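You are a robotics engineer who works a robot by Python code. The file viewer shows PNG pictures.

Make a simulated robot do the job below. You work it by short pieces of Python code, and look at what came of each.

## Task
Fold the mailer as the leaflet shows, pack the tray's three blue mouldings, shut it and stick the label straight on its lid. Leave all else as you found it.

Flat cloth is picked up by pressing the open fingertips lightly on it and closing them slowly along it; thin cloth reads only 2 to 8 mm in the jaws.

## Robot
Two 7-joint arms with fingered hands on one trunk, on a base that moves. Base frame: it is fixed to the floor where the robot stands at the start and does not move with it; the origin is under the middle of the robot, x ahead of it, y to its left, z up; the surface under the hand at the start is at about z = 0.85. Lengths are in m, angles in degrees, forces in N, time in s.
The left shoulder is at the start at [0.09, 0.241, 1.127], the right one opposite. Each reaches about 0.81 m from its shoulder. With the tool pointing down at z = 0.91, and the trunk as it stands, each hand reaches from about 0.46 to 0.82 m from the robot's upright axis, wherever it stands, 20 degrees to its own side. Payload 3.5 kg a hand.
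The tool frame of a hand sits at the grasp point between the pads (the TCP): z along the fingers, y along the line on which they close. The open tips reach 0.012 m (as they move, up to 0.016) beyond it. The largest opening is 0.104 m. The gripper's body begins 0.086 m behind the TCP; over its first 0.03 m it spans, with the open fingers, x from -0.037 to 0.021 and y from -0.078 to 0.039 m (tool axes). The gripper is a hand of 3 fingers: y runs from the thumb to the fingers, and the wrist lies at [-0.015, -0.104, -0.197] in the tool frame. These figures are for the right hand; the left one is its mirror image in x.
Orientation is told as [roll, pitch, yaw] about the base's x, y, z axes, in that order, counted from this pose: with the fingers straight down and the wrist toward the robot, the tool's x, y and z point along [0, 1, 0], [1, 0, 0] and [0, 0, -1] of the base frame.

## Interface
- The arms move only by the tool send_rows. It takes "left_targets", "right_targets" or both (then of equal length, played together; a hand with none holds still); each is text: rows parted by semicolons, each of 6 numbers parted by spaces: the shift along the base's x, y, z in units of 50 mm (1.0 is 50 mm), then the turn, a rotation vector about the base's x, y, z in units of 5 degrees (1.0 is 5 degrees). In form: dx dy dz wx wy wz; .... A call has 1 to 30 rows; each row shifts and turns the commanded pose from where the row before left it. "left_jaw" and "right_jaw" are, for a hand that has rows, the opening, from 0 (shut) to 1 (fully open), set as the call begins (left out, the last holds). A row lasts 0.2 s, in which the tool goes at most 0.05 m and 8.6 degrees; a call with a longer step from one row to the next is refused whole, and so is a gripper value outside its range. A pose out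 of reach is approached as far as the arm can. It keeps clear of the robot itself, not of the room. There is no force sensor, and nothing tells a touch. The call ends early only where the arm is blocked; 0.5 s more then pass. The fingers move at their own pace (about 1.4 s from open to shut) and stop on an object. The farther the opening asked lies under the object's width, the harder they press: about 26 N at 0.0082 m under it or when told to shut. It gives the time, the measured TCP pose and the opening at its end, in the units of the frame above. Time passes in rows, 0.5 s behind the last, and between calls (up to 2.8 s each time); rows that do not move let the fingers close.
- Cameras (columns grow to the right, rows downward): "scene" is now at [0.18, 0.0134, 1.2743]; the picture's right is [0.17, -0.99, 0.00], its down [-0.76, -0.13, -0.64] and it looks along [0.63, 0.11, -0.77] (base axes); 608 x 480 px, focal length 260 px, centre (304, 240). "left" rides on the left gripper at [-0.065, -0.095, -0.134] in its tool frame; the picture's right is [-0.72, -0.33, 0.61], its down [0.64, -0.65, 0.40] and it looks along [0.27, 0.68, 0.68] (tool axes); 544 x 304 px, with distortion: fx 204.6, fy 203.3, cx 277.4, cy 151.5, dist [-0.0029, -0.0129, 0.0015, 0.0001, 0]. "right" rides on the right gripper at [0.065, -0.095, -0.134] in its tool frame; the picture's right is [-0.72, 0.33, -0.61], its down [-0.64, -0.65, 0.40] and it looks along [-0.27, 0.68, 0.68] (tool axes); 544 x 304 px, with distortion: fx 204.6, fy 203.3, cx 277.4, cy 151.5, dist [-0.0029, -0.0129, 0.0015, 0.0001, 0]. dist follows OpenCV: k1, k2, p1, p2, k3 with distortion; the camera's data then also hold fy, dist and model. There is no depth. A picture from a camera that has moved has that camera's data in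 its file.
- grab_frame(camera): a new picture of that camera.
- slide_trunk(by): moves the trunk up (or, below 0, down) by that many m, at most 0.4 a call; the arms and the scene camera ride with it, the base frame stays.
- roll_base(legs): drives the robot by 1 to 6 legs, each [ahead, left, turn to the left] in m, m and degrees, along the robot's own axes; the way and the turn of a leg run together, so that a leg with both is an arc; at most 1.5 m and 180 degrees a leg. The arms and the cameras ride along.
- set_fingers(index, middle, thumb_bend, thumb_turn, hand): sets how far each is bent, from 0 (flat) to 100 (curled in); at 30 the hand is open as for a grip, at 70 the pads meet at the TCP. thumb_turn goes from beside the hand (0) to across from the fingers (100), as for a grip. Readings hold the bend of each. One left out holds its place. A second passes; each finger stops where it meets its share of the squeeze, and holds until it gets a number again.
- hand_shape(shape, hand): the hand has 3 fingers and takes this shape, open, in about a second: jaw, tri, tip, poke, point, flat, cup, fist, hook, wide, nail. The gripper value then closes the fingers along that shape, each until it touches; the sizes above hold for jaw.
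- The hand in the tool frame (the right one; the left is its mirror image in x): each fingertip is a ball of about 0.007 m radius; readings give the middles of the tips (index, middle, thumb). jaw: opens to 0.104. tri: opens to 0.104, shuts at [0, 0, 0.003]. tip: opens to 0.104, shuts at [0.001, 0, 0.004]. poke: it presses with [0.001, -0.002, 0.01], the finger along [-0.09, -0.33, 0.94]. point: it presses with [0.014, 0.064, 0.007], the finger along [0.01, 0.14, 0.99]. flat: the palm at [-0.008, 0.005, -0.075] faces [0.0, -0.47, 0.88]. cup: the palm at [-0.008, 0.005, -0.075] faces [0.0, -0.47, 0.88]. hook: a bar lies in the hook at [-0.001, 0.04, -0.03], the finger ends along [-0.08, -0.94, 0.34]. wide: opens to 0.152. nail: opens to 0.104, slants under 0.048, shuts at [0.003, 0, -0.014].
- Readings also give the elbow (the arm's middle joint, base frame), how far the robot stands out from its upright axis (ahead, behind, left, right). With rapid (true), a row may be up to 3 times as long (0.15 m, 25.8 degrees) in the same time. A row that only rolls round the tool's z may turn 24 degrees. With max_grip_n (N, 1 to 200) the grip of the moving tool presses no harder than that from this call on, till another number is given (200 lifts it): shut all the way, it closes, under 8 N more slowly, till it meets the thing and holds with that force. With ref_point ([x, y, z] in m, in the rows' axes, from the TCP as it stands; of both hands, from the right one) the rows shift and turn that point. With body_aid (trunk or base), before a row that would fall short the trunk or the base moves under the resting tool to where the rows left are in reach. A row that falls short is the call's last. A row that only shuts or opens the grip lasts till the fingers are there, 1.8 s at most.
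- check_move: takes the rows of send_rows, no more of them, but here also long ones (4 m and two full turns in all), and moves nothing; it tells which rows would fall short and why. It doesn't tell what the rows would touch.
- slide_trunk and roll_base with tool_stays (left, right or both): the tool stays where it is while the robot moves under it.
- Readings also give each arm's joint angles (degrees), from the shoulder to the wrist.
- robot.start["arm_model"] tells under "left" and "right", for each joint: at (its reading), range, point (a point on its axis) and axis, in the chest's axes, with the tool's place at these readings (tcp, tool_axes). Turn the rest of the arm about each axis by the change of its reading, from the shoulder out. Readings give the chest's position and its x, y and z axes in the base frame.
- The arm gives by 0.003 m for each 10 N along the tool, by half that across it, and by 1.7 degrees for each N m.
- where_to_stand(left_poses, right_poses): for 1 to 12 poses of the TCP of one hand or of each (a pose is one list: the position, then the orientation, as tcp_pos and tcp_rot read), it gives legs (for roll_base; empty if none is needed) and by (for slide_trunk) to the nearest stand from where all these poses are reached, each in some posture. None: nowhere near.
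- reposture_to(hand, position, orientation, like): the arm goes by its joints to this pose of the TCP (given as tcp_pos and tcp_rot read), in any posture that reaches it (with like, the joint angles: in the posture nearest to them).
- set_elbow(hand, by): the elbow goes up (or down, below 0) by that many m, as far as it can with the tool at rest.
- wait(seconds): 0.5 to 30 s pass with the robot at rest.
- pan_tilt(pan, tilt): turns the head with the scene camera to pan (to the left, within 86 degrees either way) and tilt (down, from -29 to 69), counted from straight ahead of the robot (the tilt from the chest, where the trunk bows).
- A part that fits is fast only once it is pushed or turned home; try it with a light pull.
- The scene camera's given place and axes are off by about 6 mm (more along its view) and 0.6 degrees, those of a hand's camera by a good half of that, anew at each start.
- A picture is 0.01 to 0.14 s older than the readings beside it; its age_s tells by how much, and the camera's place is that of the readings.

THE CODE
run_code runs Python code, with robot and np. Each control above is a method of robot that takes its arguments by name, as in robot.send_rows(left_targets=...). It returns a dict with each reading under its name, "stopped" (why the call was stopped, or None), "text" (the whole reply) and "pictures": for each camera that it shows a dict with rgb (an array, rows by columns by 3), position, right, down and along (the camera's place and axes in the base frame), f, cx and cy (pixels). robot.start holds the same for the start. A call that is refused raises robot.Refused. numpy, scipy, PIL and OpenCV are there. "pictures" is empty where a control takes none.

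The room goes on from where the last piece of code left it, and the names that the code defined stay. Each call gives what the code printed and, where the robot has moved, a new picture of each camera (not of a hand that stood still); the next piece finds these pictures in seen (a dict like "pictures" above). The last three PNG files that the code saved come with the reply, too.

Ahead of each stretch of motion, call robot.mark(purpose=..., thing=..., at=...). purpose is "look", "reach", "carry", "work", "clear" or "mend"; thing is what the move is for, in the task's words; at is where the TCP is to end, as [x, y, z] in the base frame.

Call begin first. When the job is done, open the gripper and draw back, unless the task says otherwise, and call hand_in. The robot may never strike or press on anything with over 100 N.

Request:
begin()

```text
The code runs in /workdir/runs/start0.
t: 0.0
left_tcp_pos: [0.4487, 0.3129, 0.9956]
left_tcp_rot: [0.0, 0.1, -0.1]
left_finger_gap: 0.104
left_shape: jaw
left_bend: [30.0, 30.0, 30.0, 97.0]
left_fingertips: [[-0.0058, 0.0585, 0.003], [0.0109, 0.0589, 0.0042], [-0.0001, -0.0597, 0.0014]]
left_joint angles: [46.0, 48.4, -2.2, 134.8, 55.1, -114.8, 36.8]
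left_elbow: [0.2278, 0.4645, 0.9771]
right_tcp_pos: [0.5561, -0.1764, 1.0674]
right_tcp_rot: [-0.1, 0.0, 0.1]
right_finger_gap: 0.1035
right_shape: jaw
right_bend: [30.0, 30.0, 30.0, 97.0]
right_fingertips: [[0.0057, 0.058, 0.0028], [-0.011, 0.0595, 0.004], [-0.0001, -0.0592, 0.0021]]
right_joint angles: [84.3, 28.5, -38.4, 107.5, 47.5, -115.2, 47.2]
right_elbow: [0.3579, -0.3668, 1.0691]
trunk travel left (down, up): [-0.225, 0.529]
robot x, y, heading: [0.001, -0.0003, 0.0]
stands out: [0.632, 0.24, 0.542, 0.442]
chest position: [0.0709, -0.0001, 1.1306]
chest axes: [[0.9807, 0.0, -0.1953], [0.0, 1.0, 0.0], [0.1953, 0.0, 0.9807]]
head pan, tilt: [9.6, 50.3]
at 0 s; pictures: scene, right, left
```

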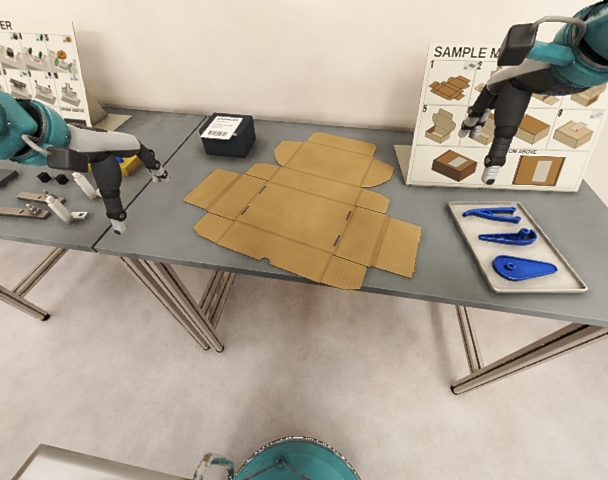

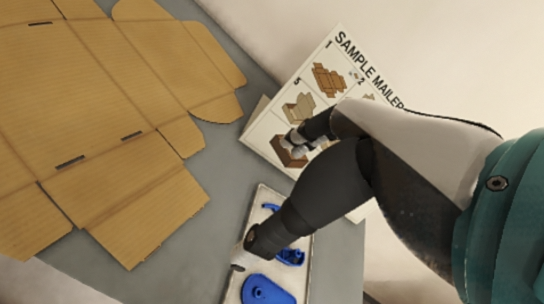

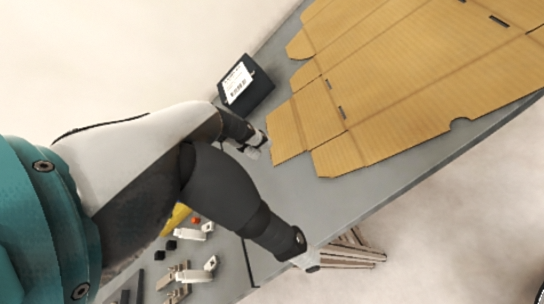

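```python
import numpy as np, cv2, json
from PIL import Image
print(robot.start.keys())
for k,v in robot.start.items():
    if k not in ('pictures','text'): print(k, v)
p=robot.start['pictures']
for c in p:
    print(c,{k:v for k,v in p[c].items() if k!='rgb'})
def crop(img,x0,y0,x1,y1,s,name):
    im=Image.fromarray(img[y0:y1,x0:x1]).resize((int((x1-x0)*s),int((y1-y0)*s)),Image.LANCZOS); im.save(name)
crop(p['scene']['rgb'],390,20,608,220,5,'a.png')
crop(p['scene']['rgb'],170,100,440,300,4.5,'b.png')
```

```text
dict_keys(['stopped', 'text', 't', 'left_tcp_pos', 'left_tcp_rot', 'left_finger_gap', 'left_shape', 'left_bend', 'left_fingertips', 'left_joint angles', 'left_elbow', 'right_tcp_pos', 'right_tcp_rot', 'right_finger_gap', 'right_shape', 'right_bend', 'right_fingertips', 'right_joint angles', 'right_elbow', 'trunk travel left (down, up)', 'robot x, y, heading', 'stands out', 'chest position', 'chest axes', 'head pan, tilt', 'pictures', 'arm_model'])
stopped None
t 0.0
left_tcp_pos [0.4487, 0.3129, 0.9956]
left_tcp_rot [0.0, 0.1, -0.1]
left_finger_gap 0.104
left_shape jaw
left_bend [30.0, 30.0, 30.0, 97.0]
left_fingertips [[-0.0058, 0.0585, 0.003], [0.0109, 0.0589, 0.0042], [-0.0001, -0.0597, 0.0014]]
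left_joint angles [46.0, 48.4, -2.2, 134.8, 55.1, -114.8, 36.8]
left_elbow [0.2278, 0.4645, 0.9771]
right_tcp_pos [0.5561, -0.1764, 1.0674]
right_tcp_rot [-0.1, 0.0, 0.1]
right_finger_gap 0.1035
right_shape jaw
right_bend [30.0, 30.0, 30.0, 97.0]
right_fingertips [[0.0057, 0.058, 0.0028], [-0.011, 0.0595, 0.004], [-0.0001, -0.0592, 0.0021]]
right_joint angles [84.3, 28.5, -38.4, 107.5, 47.5, -115.2, 47.2]
right_elbow [0.3579, -0.3668, 1.0691]
trunk travel left (down, up) [-0.225, 0.529]
robot x, y, heading [0.001, -0.0003, 0.0]
stands out [0.632, 0.24, 0.542, 0.442]
chest position [0.0709, -0.0001, 1.1306]
chest axes [[0.9807, 0.0, -0.1953], [0.0, 1.0, 0.0], [0.1953, 0.0, 0.9807]]
head pan, tilt [9.6, 50.3]
arm_model {'left': {'at': [46.02, 48.37, -2.17, 134.75, 55.13, -114.8, 36.82], 'range': [[-66.0, 170.0], [-23.0, 147.0], [-147.0, 147.0], [2.0, 144.0], [-164.0, 164.0], [-115.0, 115.0], [-172.0, 172.0]], 'point': [[0.02, 0.1735, 0.0], [0.02, 0.2405, 0.0], [0.0633, 0.3081, -0.0417], [0.1847, 0.4652, -0.1191], [0.2241, 0.4315, -0.0411], [0.2564, 0.3285, 0.1144], [0.2975, 0.3285, 0.0778]], 'axis': [[0.0, -1.0, 0.0], [0.6945, 0.0, 0.7195], [-0.478, -0.7474, 0.4614], [0.5111, -0.6639, -0.5459], [-0.1707, 0.544, -0.8215], [-0.399, -0.8005, -0.4472], [-0.7462, 0.0, 0.6657]], 'slides': [False, False, False, False, False, False, False], 'tcp': [0.3974, 0.3134, -0.0587], 'tool_axes': [[0.0, 1.0, 0.0], [0.9807, 0.0, 0.1953], [0.1953, 0.0, -0.9807]]}, 'right': {'at': [84.28, 28.45, -38.39, 107.5, 47.5, -115.17, 47.15], 'range': [[-66.0, 170.0], [-23.0, 147.0], [-147.0, 147.0], [2.0, 144.0], [-164.0, 164.0], [-115.0, 115.0], [-172.0, 172.0]], 'point': [[0.02, -0.1735, 0.0], [0.02, -0.2405, 0.0], [0.0992, -0.2836, -0.0079], [0.2946, -0.3685, -0.0049], [0.33, -0.3177, 0.0653], [0.3474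, -0.192, 0.2058], [0.3885, -0.192, 0.1692]], 'axis': [[0.0, -1.0, 0.0], [-0.0996, 0.0, -0.995], [0.8748, -0.4765, -0.0876], [-0.3097, -0.6891, 0.6551], [0.0923, 0.664, 0.742], [0.4885, -0.6796, 0.5473], [0.7461, 0.0, -0.6659]], 'slides': [False, False, False, False, False, False, False], 'tcp': [0.4884, -0.1769, 0.0327], 'tool_axes': [[-0.0004, 1.0, -0.0005], [0.9808, 0.0005, 0.1951], [0.1951, -0.0004, -0.9808]]}}
scene {'position': array([0.18  , 0.0134, 1.2743]), 'right': array([ 0.1663, -0.9861,  0.    ]), 'down': array([-0.7583, -0.1279, -0.6393]), 'along': array([ 0.6304,  0.1063, -0.769 ]), 'f': 260.5, 'cx': 304.0, 'cy': 240.0, 'age_s': 0.048}
right {'position': array([ 0.4602, -0.1104,  1.2029]), 'right': array([ 0.327 , -0.7187,  0.6137]), 'down': array([-0.6517, -0.6418, -0.4043]), 'along': array([ 0.6844, -0.2678, -0.6782]), 'f': 204.6, 'cx': 277.4, 'cy': 151.5, 'fy': 203.3, 'dist': array([-0.0029, -0.0129,  0.0015,  0.0001,  0.    ]), 'model': 'radial', 'age_s': 0.03}
left {'position': array([0.3536, 0.2491, 1.128 ]), 'right': array([-0.3262, -0.7191, -0.6136]), 'down': array([-0.6519,  0.6411, -0.4048]), 'along': array([ 0.6845,  0.268 , -0.678 ]), 'f': 204.6, 'cx': 277.4, 'cy': 151.5, 'fy': 203.3, 'dist': array([-0.0029, -0.0129,  0.0015,  0.0001,  0.    ]), 'model': 'radial', 'age_s': 0.032}
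at 0 s; pictures: a.png, b.png
```

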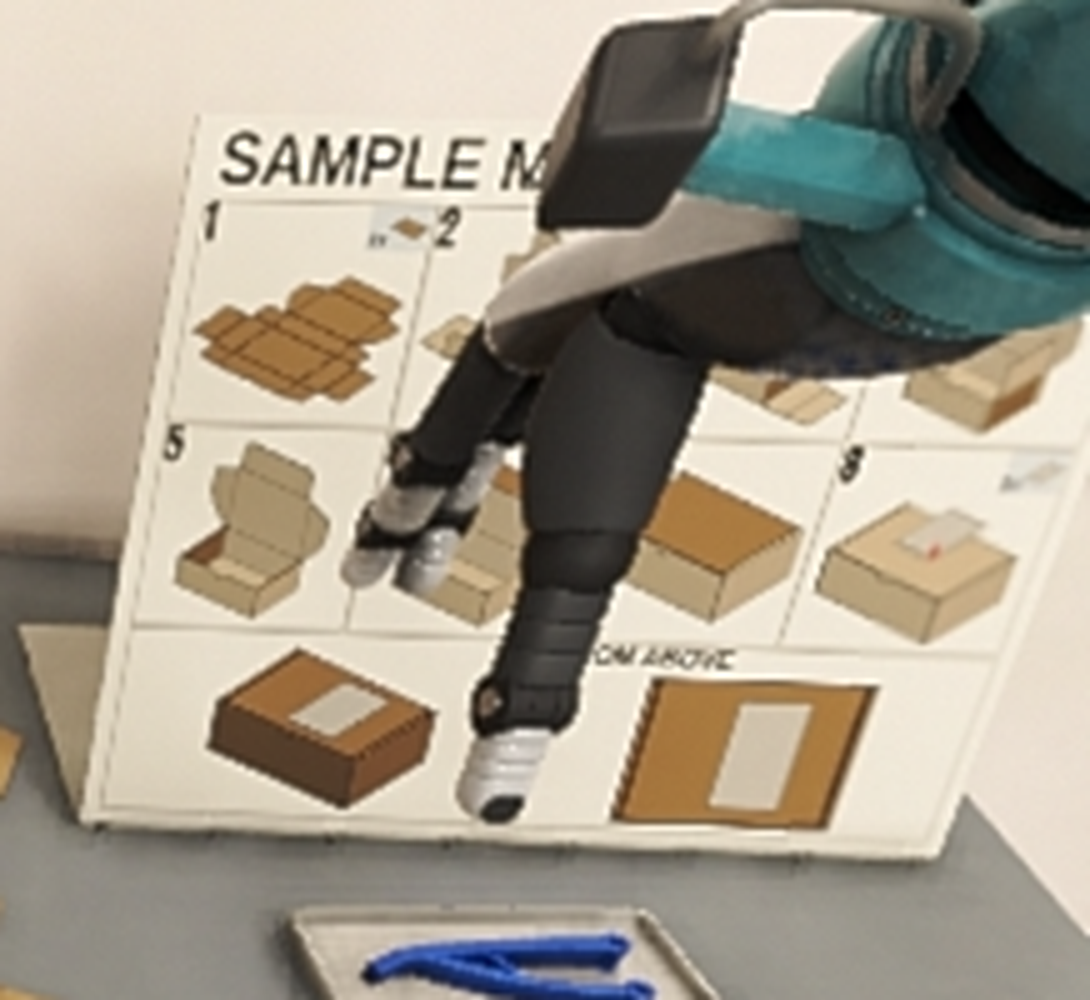

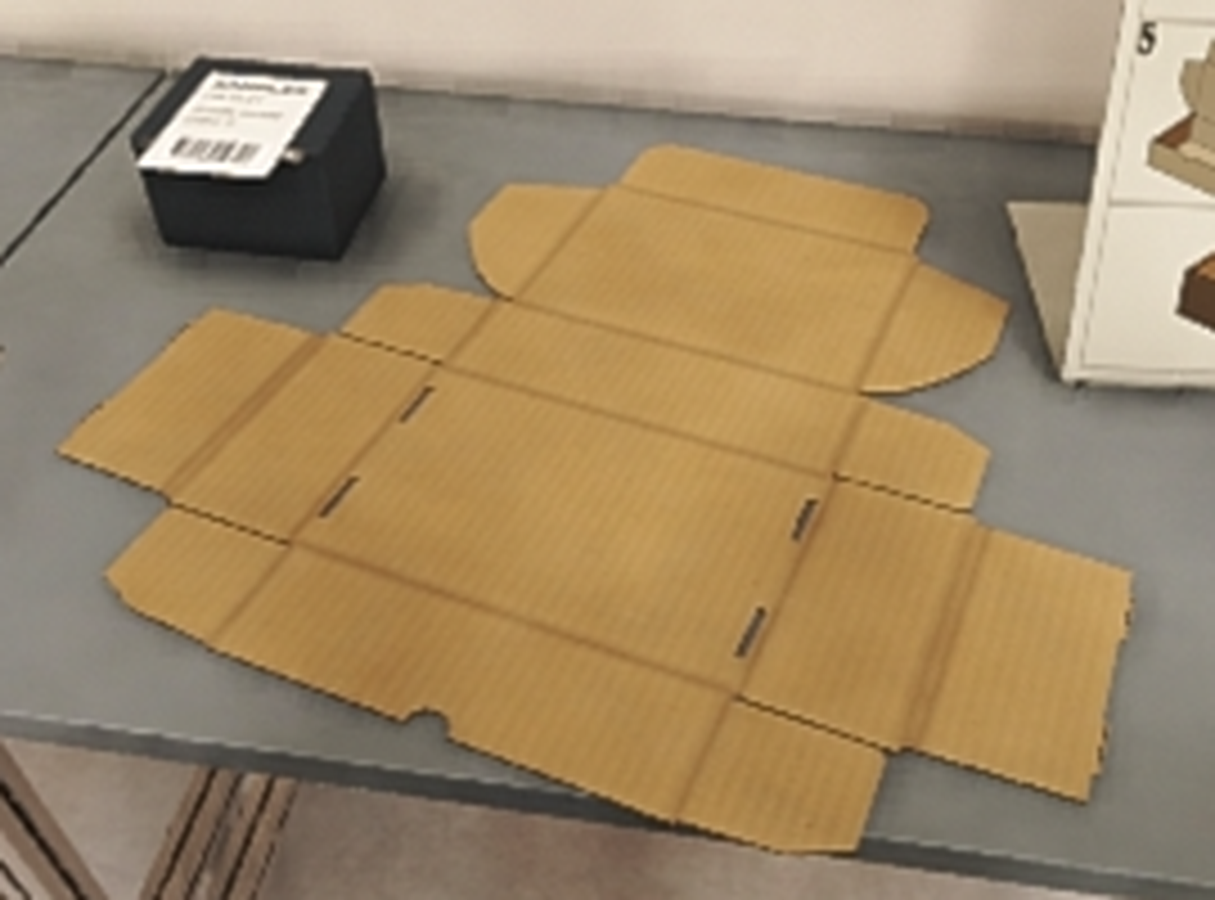

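```python
helper = r'''
import numpy as np, cv2
from PIL import Image, ImageDraw
from scipy.spatial.transform import Rotation as Rot, Slerp
def KD(c):
    K=np.array([[c['f'],0,c['cx']],[0,c.get('fy',c['f']),c['cy']],[0,0,1.]])
    D=np.array(c.get('dist',np.zeros(5)),float)
    return K,D
def Rc(c):
    M=np.array([c['right'],c['down'],c['along']],float)
    u,s,vt=np.linalg.svd(M); return u@vt
def proj(c,P):
    P=np.asarray(P,float); sh=P.shape[:-1]
    q=(P.reshape(-1,3)-c['position'])@Rc(c).T
    K,D=KD(c)
    z=np.maximum(q[:,2],1e-4)
    x=q[:,0]/z;y=q[:,1]/z;r2=x*x+y*y
    r2c=np.minimum(r2,3.2)
    k=1+D[0]*r2c+D[1]*r2c**2
    xd=x*k+2*D[2]*x*y+D[3]*(r2+2*x*x); yd=y*k+D[2]*(r2+2*y*y)+2*D[3]*x*y
    uv=np.stack([K[0,0]*xd+K[0,2],K[1,1]*yd+K[1,2]],1)
    uv[q[:,2]<=0.01]=-1e4
    return uv.reshape(sh+(2,))
def ray(c,uv):
    K,D=KD(c)
    n=cv2.undistortPointsIter(np.array([[uv]],float),K,D,None,None,(3,50,1e-9))[0,0]
    d=Rc(c).T@np.array([n[0],n[1],1.]); return d/np.linalg.norm(d)
def onz(c,uv,z):
    d=ray(c,uv); o=np.array(c['position']); return o+d*(z-o[2])/d[2]
def onplane(c,uv,p0,n):
    d=ray(c,uv); o=np.array(c['position']); n=np.array(n,float); return o+d*((np.array(p0)-o)@n)/(d@n)
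def tri(obs):
    A=np.zeros((3,3));b=np.zeros(3)
    for c,uv in obs:
        d=ray(c,uv);M=np.eye(3)-np.outer(d,d);A+=M;b+=M@c['position']
    P=np.linalg.solve(A,b)
    return P,[np.round(proj(c,P)-uv,1) for c,uv in obs]
def crop(img,x0,y0,x1,y1,s,name,grid=0):
    im=Image.fromarray(img[y0:y1,x0:x1]).resize((int((x1-x0)*s),int((y1-y0)*s)),Image.BICUBIC)
    if grid:
        d=ImageDraw.Draw(im)
        for x in range((x0//grid+1)*grid,x1,grid):
            d.line([((x-x0+.5)*s,0),((x-x0+.5)*s,8)],fill=(255,0,0)); d.text(((x-x0)*s,9),str(x),fill=(255,0,0))
        for y in range((y0//grid+1)*grid,y1,grid):
            d.line([(0,(y-y0+.5)*s),(8,(y-y0+.5)*s)],fill=(255,0,0)); d.text((9,(y-y0)*s),str(y),fill=(255,0,0))
    im.save(name)
def top(c,z,x0,x1,y0,y1,res=0.0006,name=None,grid=0.05):
    xs=np.arange(x1,x0,-res); ys=np.arange(y1,y0,-res)
    X,Y=np.meshgrid(xs,ys,indexing='ij')
    uv=proj(c,np.stack([X,Y,np.full_like(X,z)],-1)).astype(np.float32)
    im=cv2.remap(c['rgb'],uv[...,0],uv[...,1],cv2.INTER_CUBIC)
    if name:
        I=Image.fromarray(im); d=ImageDraw.Draw(I)
        if grid:
            for x in np.arange(np.ceil(x0/grid)*grid,x1,grid):
                for y in np.arange(np.ceil(y0/grid)*grid,y1,grid):
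                    u=(y1-y)/res;v=(x1-x)/res
                    d.line([(u-3,v),(u+3,v)],fill=(255,0,0));d.line([(u,v-3),(u,v+3)],fill=(255,0,0))
                d.text((2,(x1-x)/res),'%.2f'%x,fill=(255,0,0))
            for y in np.arange(np.ceil(y0/grid)*grid,y1,grid): d.text(((y1-y)/res,2),'%.2f'%y,fill=(255,0,0))
        I.save(name)
    return im
R0=np.array([[0,1,0],[1,0,0],[0,0,-1.]]).T
def Rof(rpy): return Rot.from_euler('xyz',rpy,degrees=True).as_matrix()@R0
def rpyof(R): return Rot.from_matrix(R@R0.T).as_euler('xyz',degrees=True)
'''
open('helper.py','w').write(helper); exec(helper)
P0=robot.start['pictures']
top(P0['scene'],0.852,0.35,1.0,-0.45,0.5,0.0008,'a.png')
top(P0['right'],0.852,0.35,1.0,-0.45,0.5,0.0008,'b.png')
top(P0['left'],0.852,0.35,1.0,-0.45,0.5,0.0008,'c.png')
```

```text
at 0 s; pictures: a.png, b.png, c.png
```

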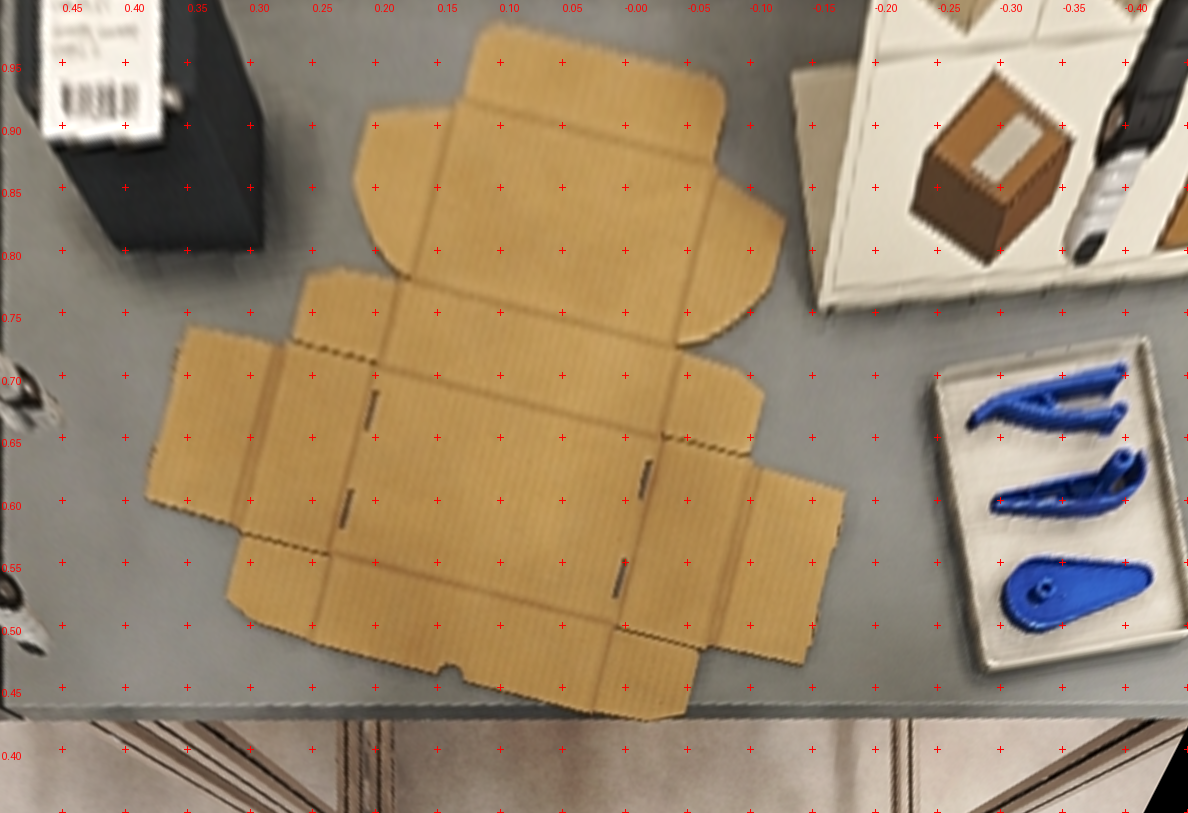

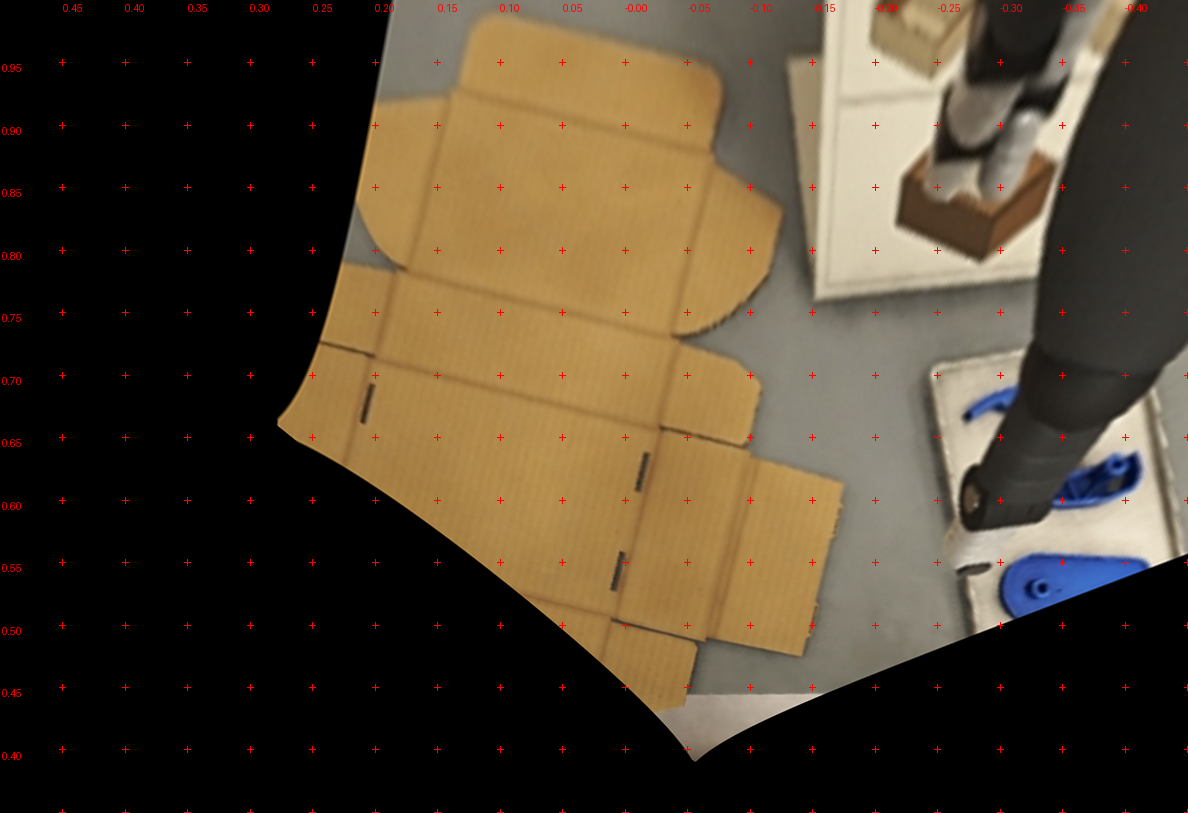

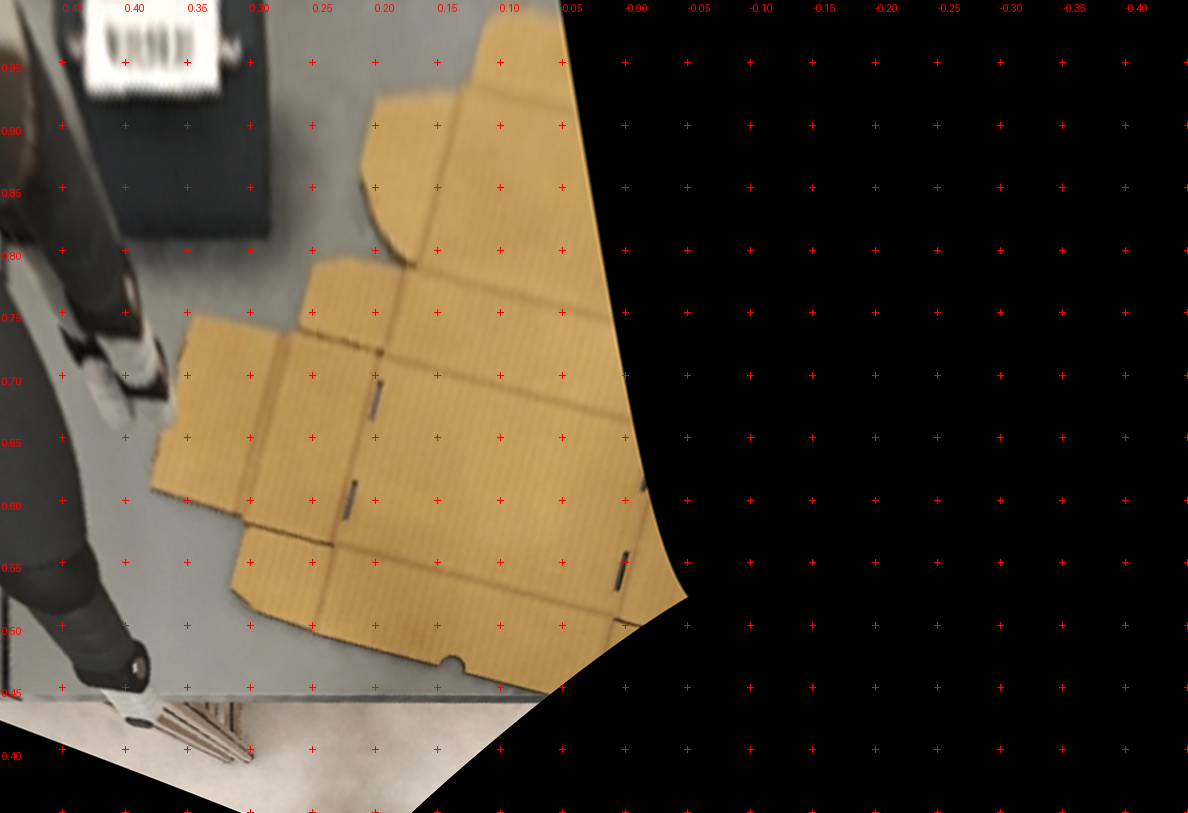

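```python
s=P0['scene']; r=P0['right']
bl=onz(s,(407,185),0.85); br=onz(s,(577,191.5),0.85)
tl,e=tri([(s,(429.5,43)),(r,(340,23))]); print(bl,br,tl,e)
tr=tl+(br-bl)
LF=np.array([bl,br,tr,tl])
print(proj(s,LF))
helper2=r'''
CAM={'right':(np.array([0.065,-0.095,-0.134]),),'left':(np.array([-0.065,-0.095,-0.134]),)}
def _camtool(h):
    c=robot.start['pictures'][h]; R=Rof(robot.start[h+'_tcp_rot']); p=np.array(robot.start[h+'_tcp_pos'])
    return R.T@(c['position']-p), Rc(c)@R
CAMT={h:_camtool(h) for h in ('left','right')}
def handcam(h,p,R):
    c=dict(robot.start['pictures'][h]); t,M=CAMT[h]; M=M@R.T
    c['position']=np.array(p)+R@t; c['right'],c['down'],c['along']=M; return c
# arm model
AM=robot.start['arm_model']
def fk(h,q,full=False):
    m=AM[h]; T=np.eye(4); pts=[];axs=[]
    for i in range(7):
        a=np.array(m['axis'][i]);a=a/np.linalg.norm(a);p=np.array(m['point'][i])
        pts.append(T[:3,:3]@p+T[:3,3]); axs.append(T[:3,:3]@a)
        th=np.radians(q[i]-m['at'][i]); Kx=np.array([[0,-a[2],a[1]],[a[2],0,-a[0]],[-a[1],a[0],0]])
        R=np.eye(3)+np.sin(th)*Kx+(1-np.cos(th))*Kx@Kx
        M=np.eye(4);M[:3,:3]=R;M[:3,3]=p-R@p; T=T@M
    p=T[:3,:3]@np.array(m['tcp'])+T[:3,3]; R=T[:3,:3]@np.array(m['tool_axes']).T
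    return (p,R,np.array(pts),np.array(axs)) if full else (p,R)
'''
open('helper2.py','w').write(helper2); exec(helper2)
mask=np.zeros((304,544),np.uint8)
cv2.fillPoly(mask,[np.array([(222,304),(232,245),(280,190),(278,130),(340,92),(470,112),(544,130),(544,304)])],1)
g=np.array([bl+(br-bl)*a+(tl-bl)*b for a in np.linspace(0.02,0.98,9) for b in np.linspace(0.28,0.86,5)])
rng=np.random.default_rng(0); best=[]
for i in range(60000):
    p=np.array([rng.uniform(.5,.70),rng.uniform(-.4,-0.05),rng.uniform(.92,1.1)]); rpy=[rng.uniform(-50,30),rng.uniform(-60,10),rng.uniform(-70,30)]
    c=handcam('right',p,Rof(rpy)); uv=proj(c,g)
    if uv[:,0].min()<4 or uv[:,0].max()>540 or uv[:,1].min()<4 or uv[:,1].max()>300: continue
    if mask[uv[:,1].astype(int),uv[:,0].astype(int)].any(): continue
    U=uv.reshape(9,5,2); d1=U[1:,:-1]-U[:-1,:-1]; d2=U[:-1,1:]-U[:-1,:-1]
    a=np.abs(d1[...,0]*d2[...,1]-d1[...,1]*d2[...,0]).min()
    best.append((a,np.round(p,3),np.round(rpy)))
best.sort(key=lambda t:-t[0])
for b in best[:15]: print(b)
uv=proj(s,g);U=uv.reshape(9,5,2); d1=U[1:,:-1]-U[:-1,:-1]; d2=U[:-1,1:]-U[:-1,:-1]
print(np.abs(d1[...,0]*d2[...,1]-d1[...,1]*d2[...,0]).mean())
```

```text
[ 0.75302114 -0.15831696  0.85      ] [ 0.79745974 -0.57628256  0.85      ] [ 0.90000752 -0.13946014  1.11609371] [array([ 0.5, -1.1]), array([-1. ,  0.7])]
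[[407.         185.        ]
 [577.         191.5       ]
 [635.10504362  45.4080624 ]
 [429.97624352  41.91866037]]
(np.float64(410.30706376405703), array([ 0.59 , -0.395,  1.075]), array([ 26.,  10., -40.]))
(np.float64(342.0646858464354), array([ 0.638, -0.38 ,  1.095]), array([-29., -48.,  14.]))
(np.float64(328.626671397227), array([ 0.657, -0.346,  1.095]), array([-46., -36.,  23.]))
(np.float64(318.4061118052214), array([ 0.547, -0.338,  1.098]), array([ 25.,   9., -34.]))
(np.float64(317.9014732954163), array([ 0.617, -0.377,  1.068]), array([-35., -58.,  21.]))
(np.float64(309.81053000598314), array([ 0.577, -0.379,  1.081]), array([-36., -59.,  27.]))
(np.float64(303.0630710510381), array([ 0.541, -0.355,  1.095]), array([ 28.,   4., -39.]))
(np.float64(302.59667226918367), array([ 0.589, -0.335,  1.027]), array([ 30., -11., -50.]))
(np.float64(302.3982720917715), array([ 0.563, -0.302,  1.086]), array([ 26.,   8., -41.]))
(np.float64(301.95501106975513), array([ 0.581, -0.312,  1.028]), array([ 30.,  -4., -55.]))
(np.float64(301.9417014705602), array([ 0.613, -0.363,  1.085]), array([-46., -34.,  28.]))
(np.float64(300.2739663614183), array([ 0.614, -0.287,  1.045]), array([ 30.,   2., -55.]))
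(np.float64(298.3851800658826), array([ 0.562, -0.385,  1.065]), array([ 17., -23., -34.]))
(np.float64(298.06018464054716), array([ 0.552, -0.326,  1.088]), array([ 25.,   5., -41.]))
(np.float64(294.65522444241054), array([ 0.56 , -0.348,  1.065]), array([ 26.,  -6., -45.]))
481.3018816189681
at 0 s; pictures: none, as the robot has not moved
```

```python
crop(P0['left']['rgb'],255,0,544,190,4.5,'a.png',20)
crop(P0['right']['rgb'],0,0,260,280,4,'b.png',20)
crop(P0['scene']['rgb'],175,120,430,295,5,'c.png',20)
```

```text
at 0 s; pictures: a.png, b.png, c.png
```

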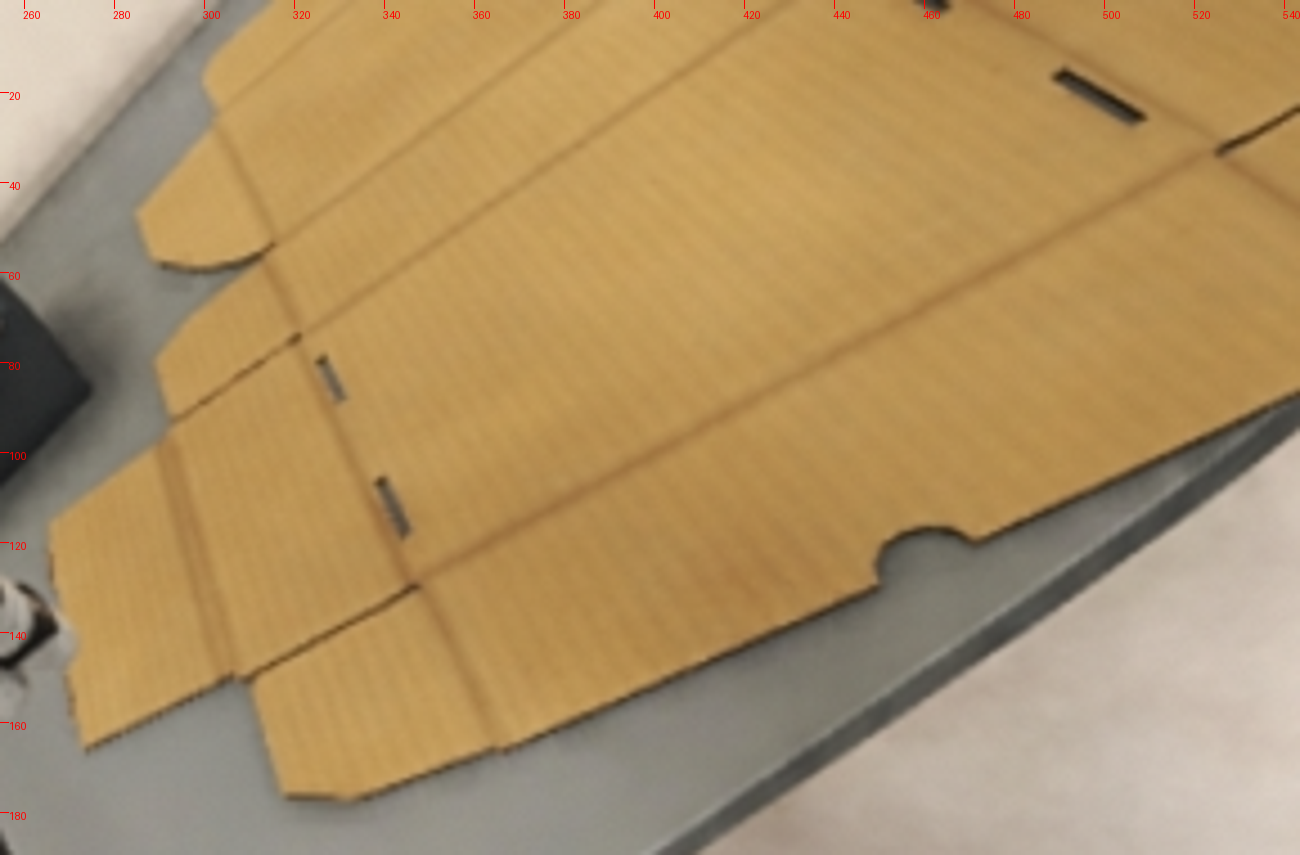

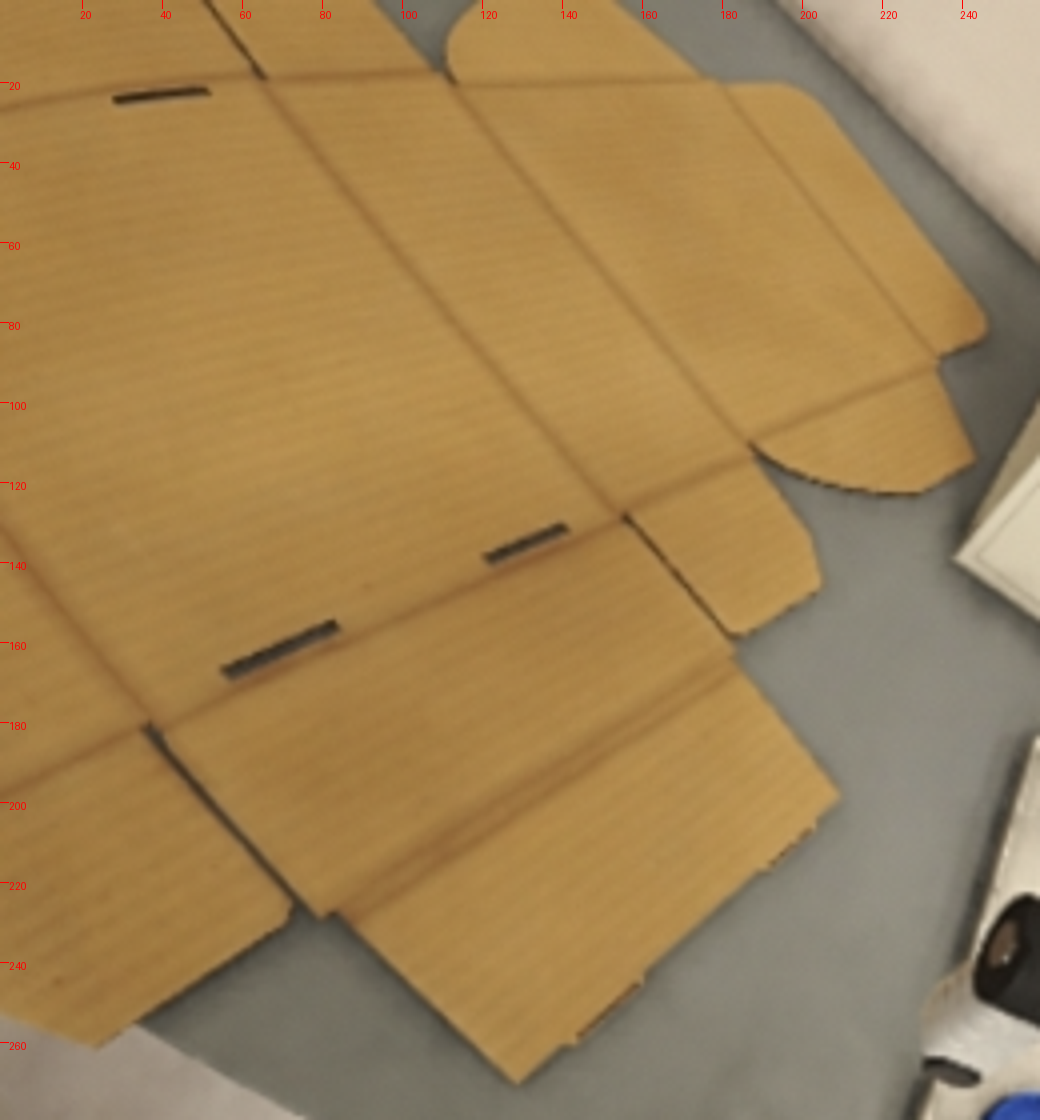

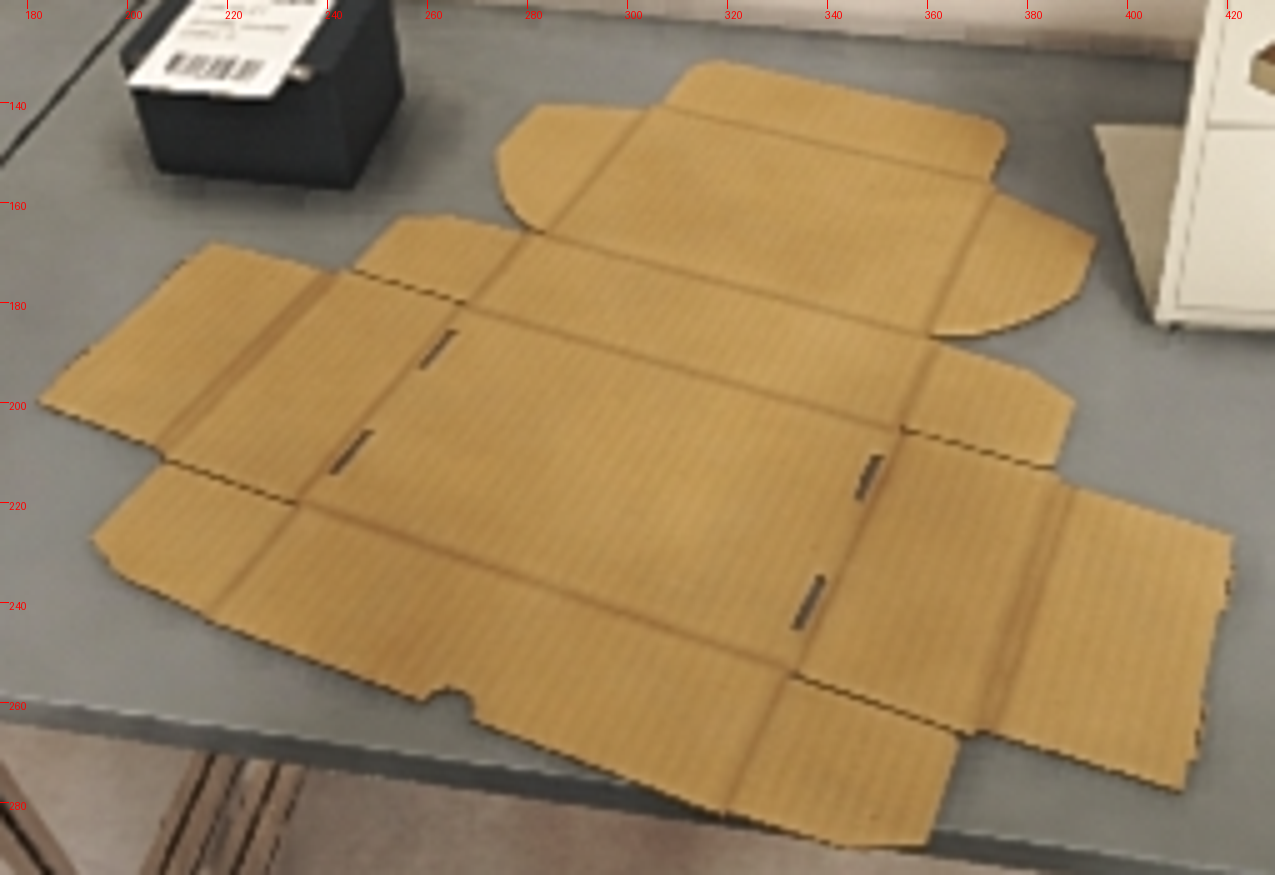

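```python
from scipy.optimize import least_squares
L=lambda X,Y:('left',(255+X/4.5-.5,Y/4.5-.5)); Rr=lambda X,Y:('right',(X/4-.5,Y/4-.5)); S=lambda X,Y:('scene',(175+X/5-.5,120+Y/5-.5))
F={'slotLB':[L(331,380),Rr(161,96),S(438,350)],'slotLF':[L(393,507),S(351,452)],'slotRF':[L(1098,97),Rr(281,650),S(810,602)],'slotRB':[Rr(526,543),S(868,477)],
'FL':[L(417,586),S(298,504)],'FR':[L(1217,153),Rr(148,726),S(793,675)],'BL':[L(299,338),Rr(266,78),S(466,302)],'BR':[Rr(624,515),S(902,429)],
'LinF':[L(86,751),S(38,400)],'LinB':[L(49,522),S(214,242)],'RinF':[Rr(518,1083),S(1183,791)],'RinB':[Rr(840,796),S(1233,537)],
'LoutF':[L(237,680),S(162,456)],'RoutF':[Rr(322,918),S(972,735)],
'fwL':[L(502,751),S(213,621)],'notchL':[L(880,588),S(426,700)],'notchR':[L(976,543),S(474,721)],'earFL':[L(285,796),S(91,540)],'earFR':[Rr(97,1047),S(838,846)],'earBL':[L(156,360),S(399,217)],'earBR':[Rr(822,585),S(1074,402)],
'earBR2':[Rr(737,637),S(1054,466)],'wingL':[L(136,212),S(541,105)],'wingR':[Rr(975,461),S(1096,238)],'wingR2':[Rr(921,492),S(1079,295)],'lidL':[L(217,122),Rr(715,80),S(655,107)],'lidR':[Rr(938,360),S(993,188)],'hingeL':[L(274,244),Rr(455,84),S(546,233)],'hingeR':[Rr(750,443),S(928,334)]}
names=list(F); cams=['scene','left','right']
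def adj(c,x):
    c=dict(c); c['position']=c['position']+x[:3]; M=Rot.from_rotvec(x[3:]).as_matrix()@Rc(c); c['right'],c['down'],c['along']=M; return c
X0=np.array([tri([(P0[c],uv) for c,uv in F[n]])[0] for n in names])
def res(x):
    C={c:adj(P0[c],x[6*i:6*i+6]) for i,c in enumerate(cams)}; X=x[19:].reshape(-1,3); r=[]
    for n,P in zip(names,X):
        for c,uv in F[n]: r+=list((proj(C[c],P)-uv)/0.4)
    for i,c in enumerate(cams):
        k=1 if c=='scene' else .55
        r+=list(x[6*i:6*i+3]/(0.004*k))+list(x[6*i+3:6*i+6]/(0.007*k))
    r+=list((X[:8,2]-x[18])/0.0005)
    return np.array(r)
sol=least_squares(res,np.r_[np.zeros(18),0.852,X0.ravel()],x_scale=0.001)
x=sol.x; print(np.round(x[:18].reshape(3,6),4),x[18],sol.cost)
CAL={c:x[6*i:6*i+6] for i,c in enumerate(cams)}
X=x[19:].reshape(-1,3); D=dict(zip(names,X))
ctr=X[4:8].mean(0); ew=(D['FL']-D['FR']+D['BL']-D['BR']); th=np.arctan2(-ew[0],ew[1]); print(ctr,np.degrees(th))
Rm=Rot.from_euler('z',th).as_matrix()
for n in names: print(n,np.round(D[n],4),np.round((D[n]-ctr)@Rm*1000,1))
```

```text
[[ 0.0029 -0.0064 -0.0011 -0.0088  0.0076  0.0048]
 [-0.0016  0.0014  0.0026  0.0041  0.0026  0.0073]
 [ 0.0007  0.0006 -0.0023  0.0056 -0.003  -0.0134]] 0.8539433808933298 379.71172665684
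[0.61211138 0.10396161 0.8538463 ] -14.502975359693728
slotLB [0.6805 0.2034 0.8538] [ 4.130e+01  1.134e+02 -1.000e-01]
slotLF [0.5994 0.223  0.8539] [-4.210e+01  1.121e+02  1.000e-01]
slotRF [0.5443 0.0051 0.8543] [ -40.9 -112.7    0.5]
slotRB [ 0.623  -0.0146  0.8542] [  40.3 -112.     0.3]
FL [0.5631 0.2363 0.8538] [-80.6 115.9  -0. ]
FR [0.5068 0.01   0.8539] [-7.850e+01 -1.173e+02  1.000e-01]
BL [0.7198 0.1986 0.8536] [ 80.6 118.6  -0.3]
BR [ 0.6587 -0.0291  0.854 ] [  78.5 -117.1    0.2]
LinF [0.6024 0.3803 0.8587] [-78.6 265.1   4.8]
LinB [0.7398 0.3465 0.8599] [ 62.9 266.8   6.1]
RinF [ 0.4757 -0.14    0.8554] [ -71.  -270.3    1.6]
RinB [ 0.6091 -0.1732  0.8591] [  66.5 -269.1    5.3]
LoutF [0.5837 0.3103 0.8524] [-79.2 192.6  -1.5]
RoutF [ 0.4884 -0.0634  0.8545] [ -77.9 -193.     0.7]
fwL [0.4975 0.252  0.845 ] [-148.   114.7   -8.9]
notchL [0.4697 0.1499 0.8484] [-149.4    8.8   -5.5]
notchR [0.4641 0.1279 0.8488] [-149.3  -13.9   -5.1]
earFL [0.5274 0.3183 0.8533] [-135.7  186.3   -0.6]
earFR [ 0.439  -0.0338  0.8254] [-133.1 -176.7  -28.4]
earBL [0.7769 0.2531 0.8614] [122.1 185.6   7.5]
earBR [ 0.6895 -0.1096  0.8572] [ 128.4 -187.3    3.4]
earBR2 [ 0.6401 -0.0976  0.8602] [  77.5 -188.2    6.4]
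wingL [0.9135 0.2046 0.8585] [266.6 172.9   4.6]
wingR [ 0.8243 -0.1272  0.8588] [ 263.3 -170.6    5. ]
wingR2 [ 0.7803 -0.1164  0.8538] [ 218.  -171.2   -0. ]
lidL [0.9334 0.1347 0.8519] [303.3 110.3  -1.9]
lidR [ 0.8787 -0.072   0.8511] [ 302.2 -103.6   -2.7]
hingeL [0.7887 0.1722 0.8534] [153.8 110.3  -0.4]
hingeR [ 0.7301 -0.0394  0.8562] [ 150.2 -109.3    2.4]
at 0 s; pictures: none, as the robot has not moved
```

```python
F['earFR']=[Rr(97,1047),S(927,842)]
X0=np.array([tri([(P0[c],uv) for c,uv in F[n]])[0] for n in names])
sol=least_squares(res,np.r_[np.zeros(18),0.852,X0.ravel()],x_scale=0.001,loss='soft_l1')
x=sol.x; print(np.round(x[:18].reshape(3,6),4),x[18],sol.cost)
CAL={c:x[6*i:6*i+6] for i,c in enumerate(cams)}
X=x[19:].reshape(-1,3); D=dict(zip(names,X))
ctr=X[4:8].mean(0); ew=(D['FL']-D['FR']+D['BL']-D['BR']); th=np.arctan2(-ew[0],ew[1]); print(ctr,np.degrees(th))
Rm=Rot.from_euler('z',th).as_matrix()
np.set_printoptions(suppress=True,precision=4,linewidth=160)
for n in names: print(n,np.round(D[n],4),np.round((D[n]-ctr)@Rm*1000,1))
C0={c:adj(P0[c],CAL[c]) for c in cams}
# dispenser / label
crop(P0['scene']['rgb'],190,105,265,165,12,'a.png',10)
crop(P0['left']['rgb'],205,45,285,125,11,'b.png',10)
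crop(P0['scene']['rgb'],440,190,600,300,7,'c.png',10)
```

```text
[[ 0.0039  0.0009 -0.0035 -0.0065 -0.003   0.0015]
 [-0.0015  0.0006  0.0013  0.0031 -0.0013  0.0041]
 [ 0.0004 -0.0009 -0.0003  0.0051 -0.0008 -0.0019]] 0.8532283626277706 13.287690646732695
[0.60975473 0.1025372  0.85312768] -14.27906335930302
slotLB [0.6764 0.2015 0.8534] [ 40.1 112.4   0.2]
slotLF [0.5977 0.2213 0.8533] [-40.9 112.1   0.2]
slotRF [0.5423 0.0038 0.8533] [ -41.  -112.3    0.2]
slotRB [ 0.6213 -0.0156  0.8533] [  40.3 -111.7    0.1]
FL [0.5617 0.2347 0.8532] [-79.2 116.2   0.1]
FR [0.5048 0.0088 0.8529] [ -78.6 -116.7   -0.2]
BL [0.7154 0.1966 0.8532] [ 79.2 117.3   0.1]
BR [ 0.6571 -0.03    0.8532] [  78.6 -116.8    0.1]
LinF [0.6033 0.3785 0.8559] [-74.3 265.9   2.8]
LinB [0.7402 0.3439 0.8572] [ 66.9 266.1   4. ]
RinF [ 0.4751 -0.1423  0.8514] [ -70.2 -270.5   -1.8]
RinB [ 0.6118 -0.176   0.8527] [  70.6 -269.4   -0.4]
LoutF [0.5824 0.308  0.8519] [-77.2 192.3  -1.2]
RoutF [ 0.4872 -0.0649  0.851 ] [ -77.5 -192.5   -2.1]
fwL [0.4955 0.2503 0.8465] [-147.2  115.    -6.6]
notchL [0.4671 0.1497 0.8505] [-149.9   10.5   -2.6]
notchR [0.4614 0.1282 0.8514] [-150.1  -11.8   -1.7]
earFL [0.5261 0.3161 0.8536] [-133.7  186.3    0.4]
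earFR [ 0.4359 -0.0478  0.8533] [-131.5 -188.5    0.1]
earBL [0.7749 0.2503 0.8599] [123.6 183.9   6.8]
earBR [ 0.6919 -0.1109  0.8521] [ 132.2 -186.6   -1. ]
earBR2 [ 0.6418 -0.0989  0.8552] [  80.7 -187.3    2. ]
wingL [0.9117 0.2013 0.8563] [268.2 170.2   3.2]
wingR [ 0.8261 -0.1282  0.8555] [ 266.5 -170.3    2.4]
wingR2 [ 0.7822 -0.1175  0.85  ] [ 221.4 -170.7   -3.1]
lidL [0.9249 0.1325 0.8534] [298.  106.8   0.3]
lidR [ 0.8747 -0.0726  0.8517] [ 299.9 -104.4   -1.4]
hingeL [0.7828 0.17   0.8542] [151.  108.    1.1]
hingeR [ 0.7302 -0.04    0.8534] [ 151.8 -108.4    0.3]
at 0 s; pictures: a.png, b.png, c.png
```

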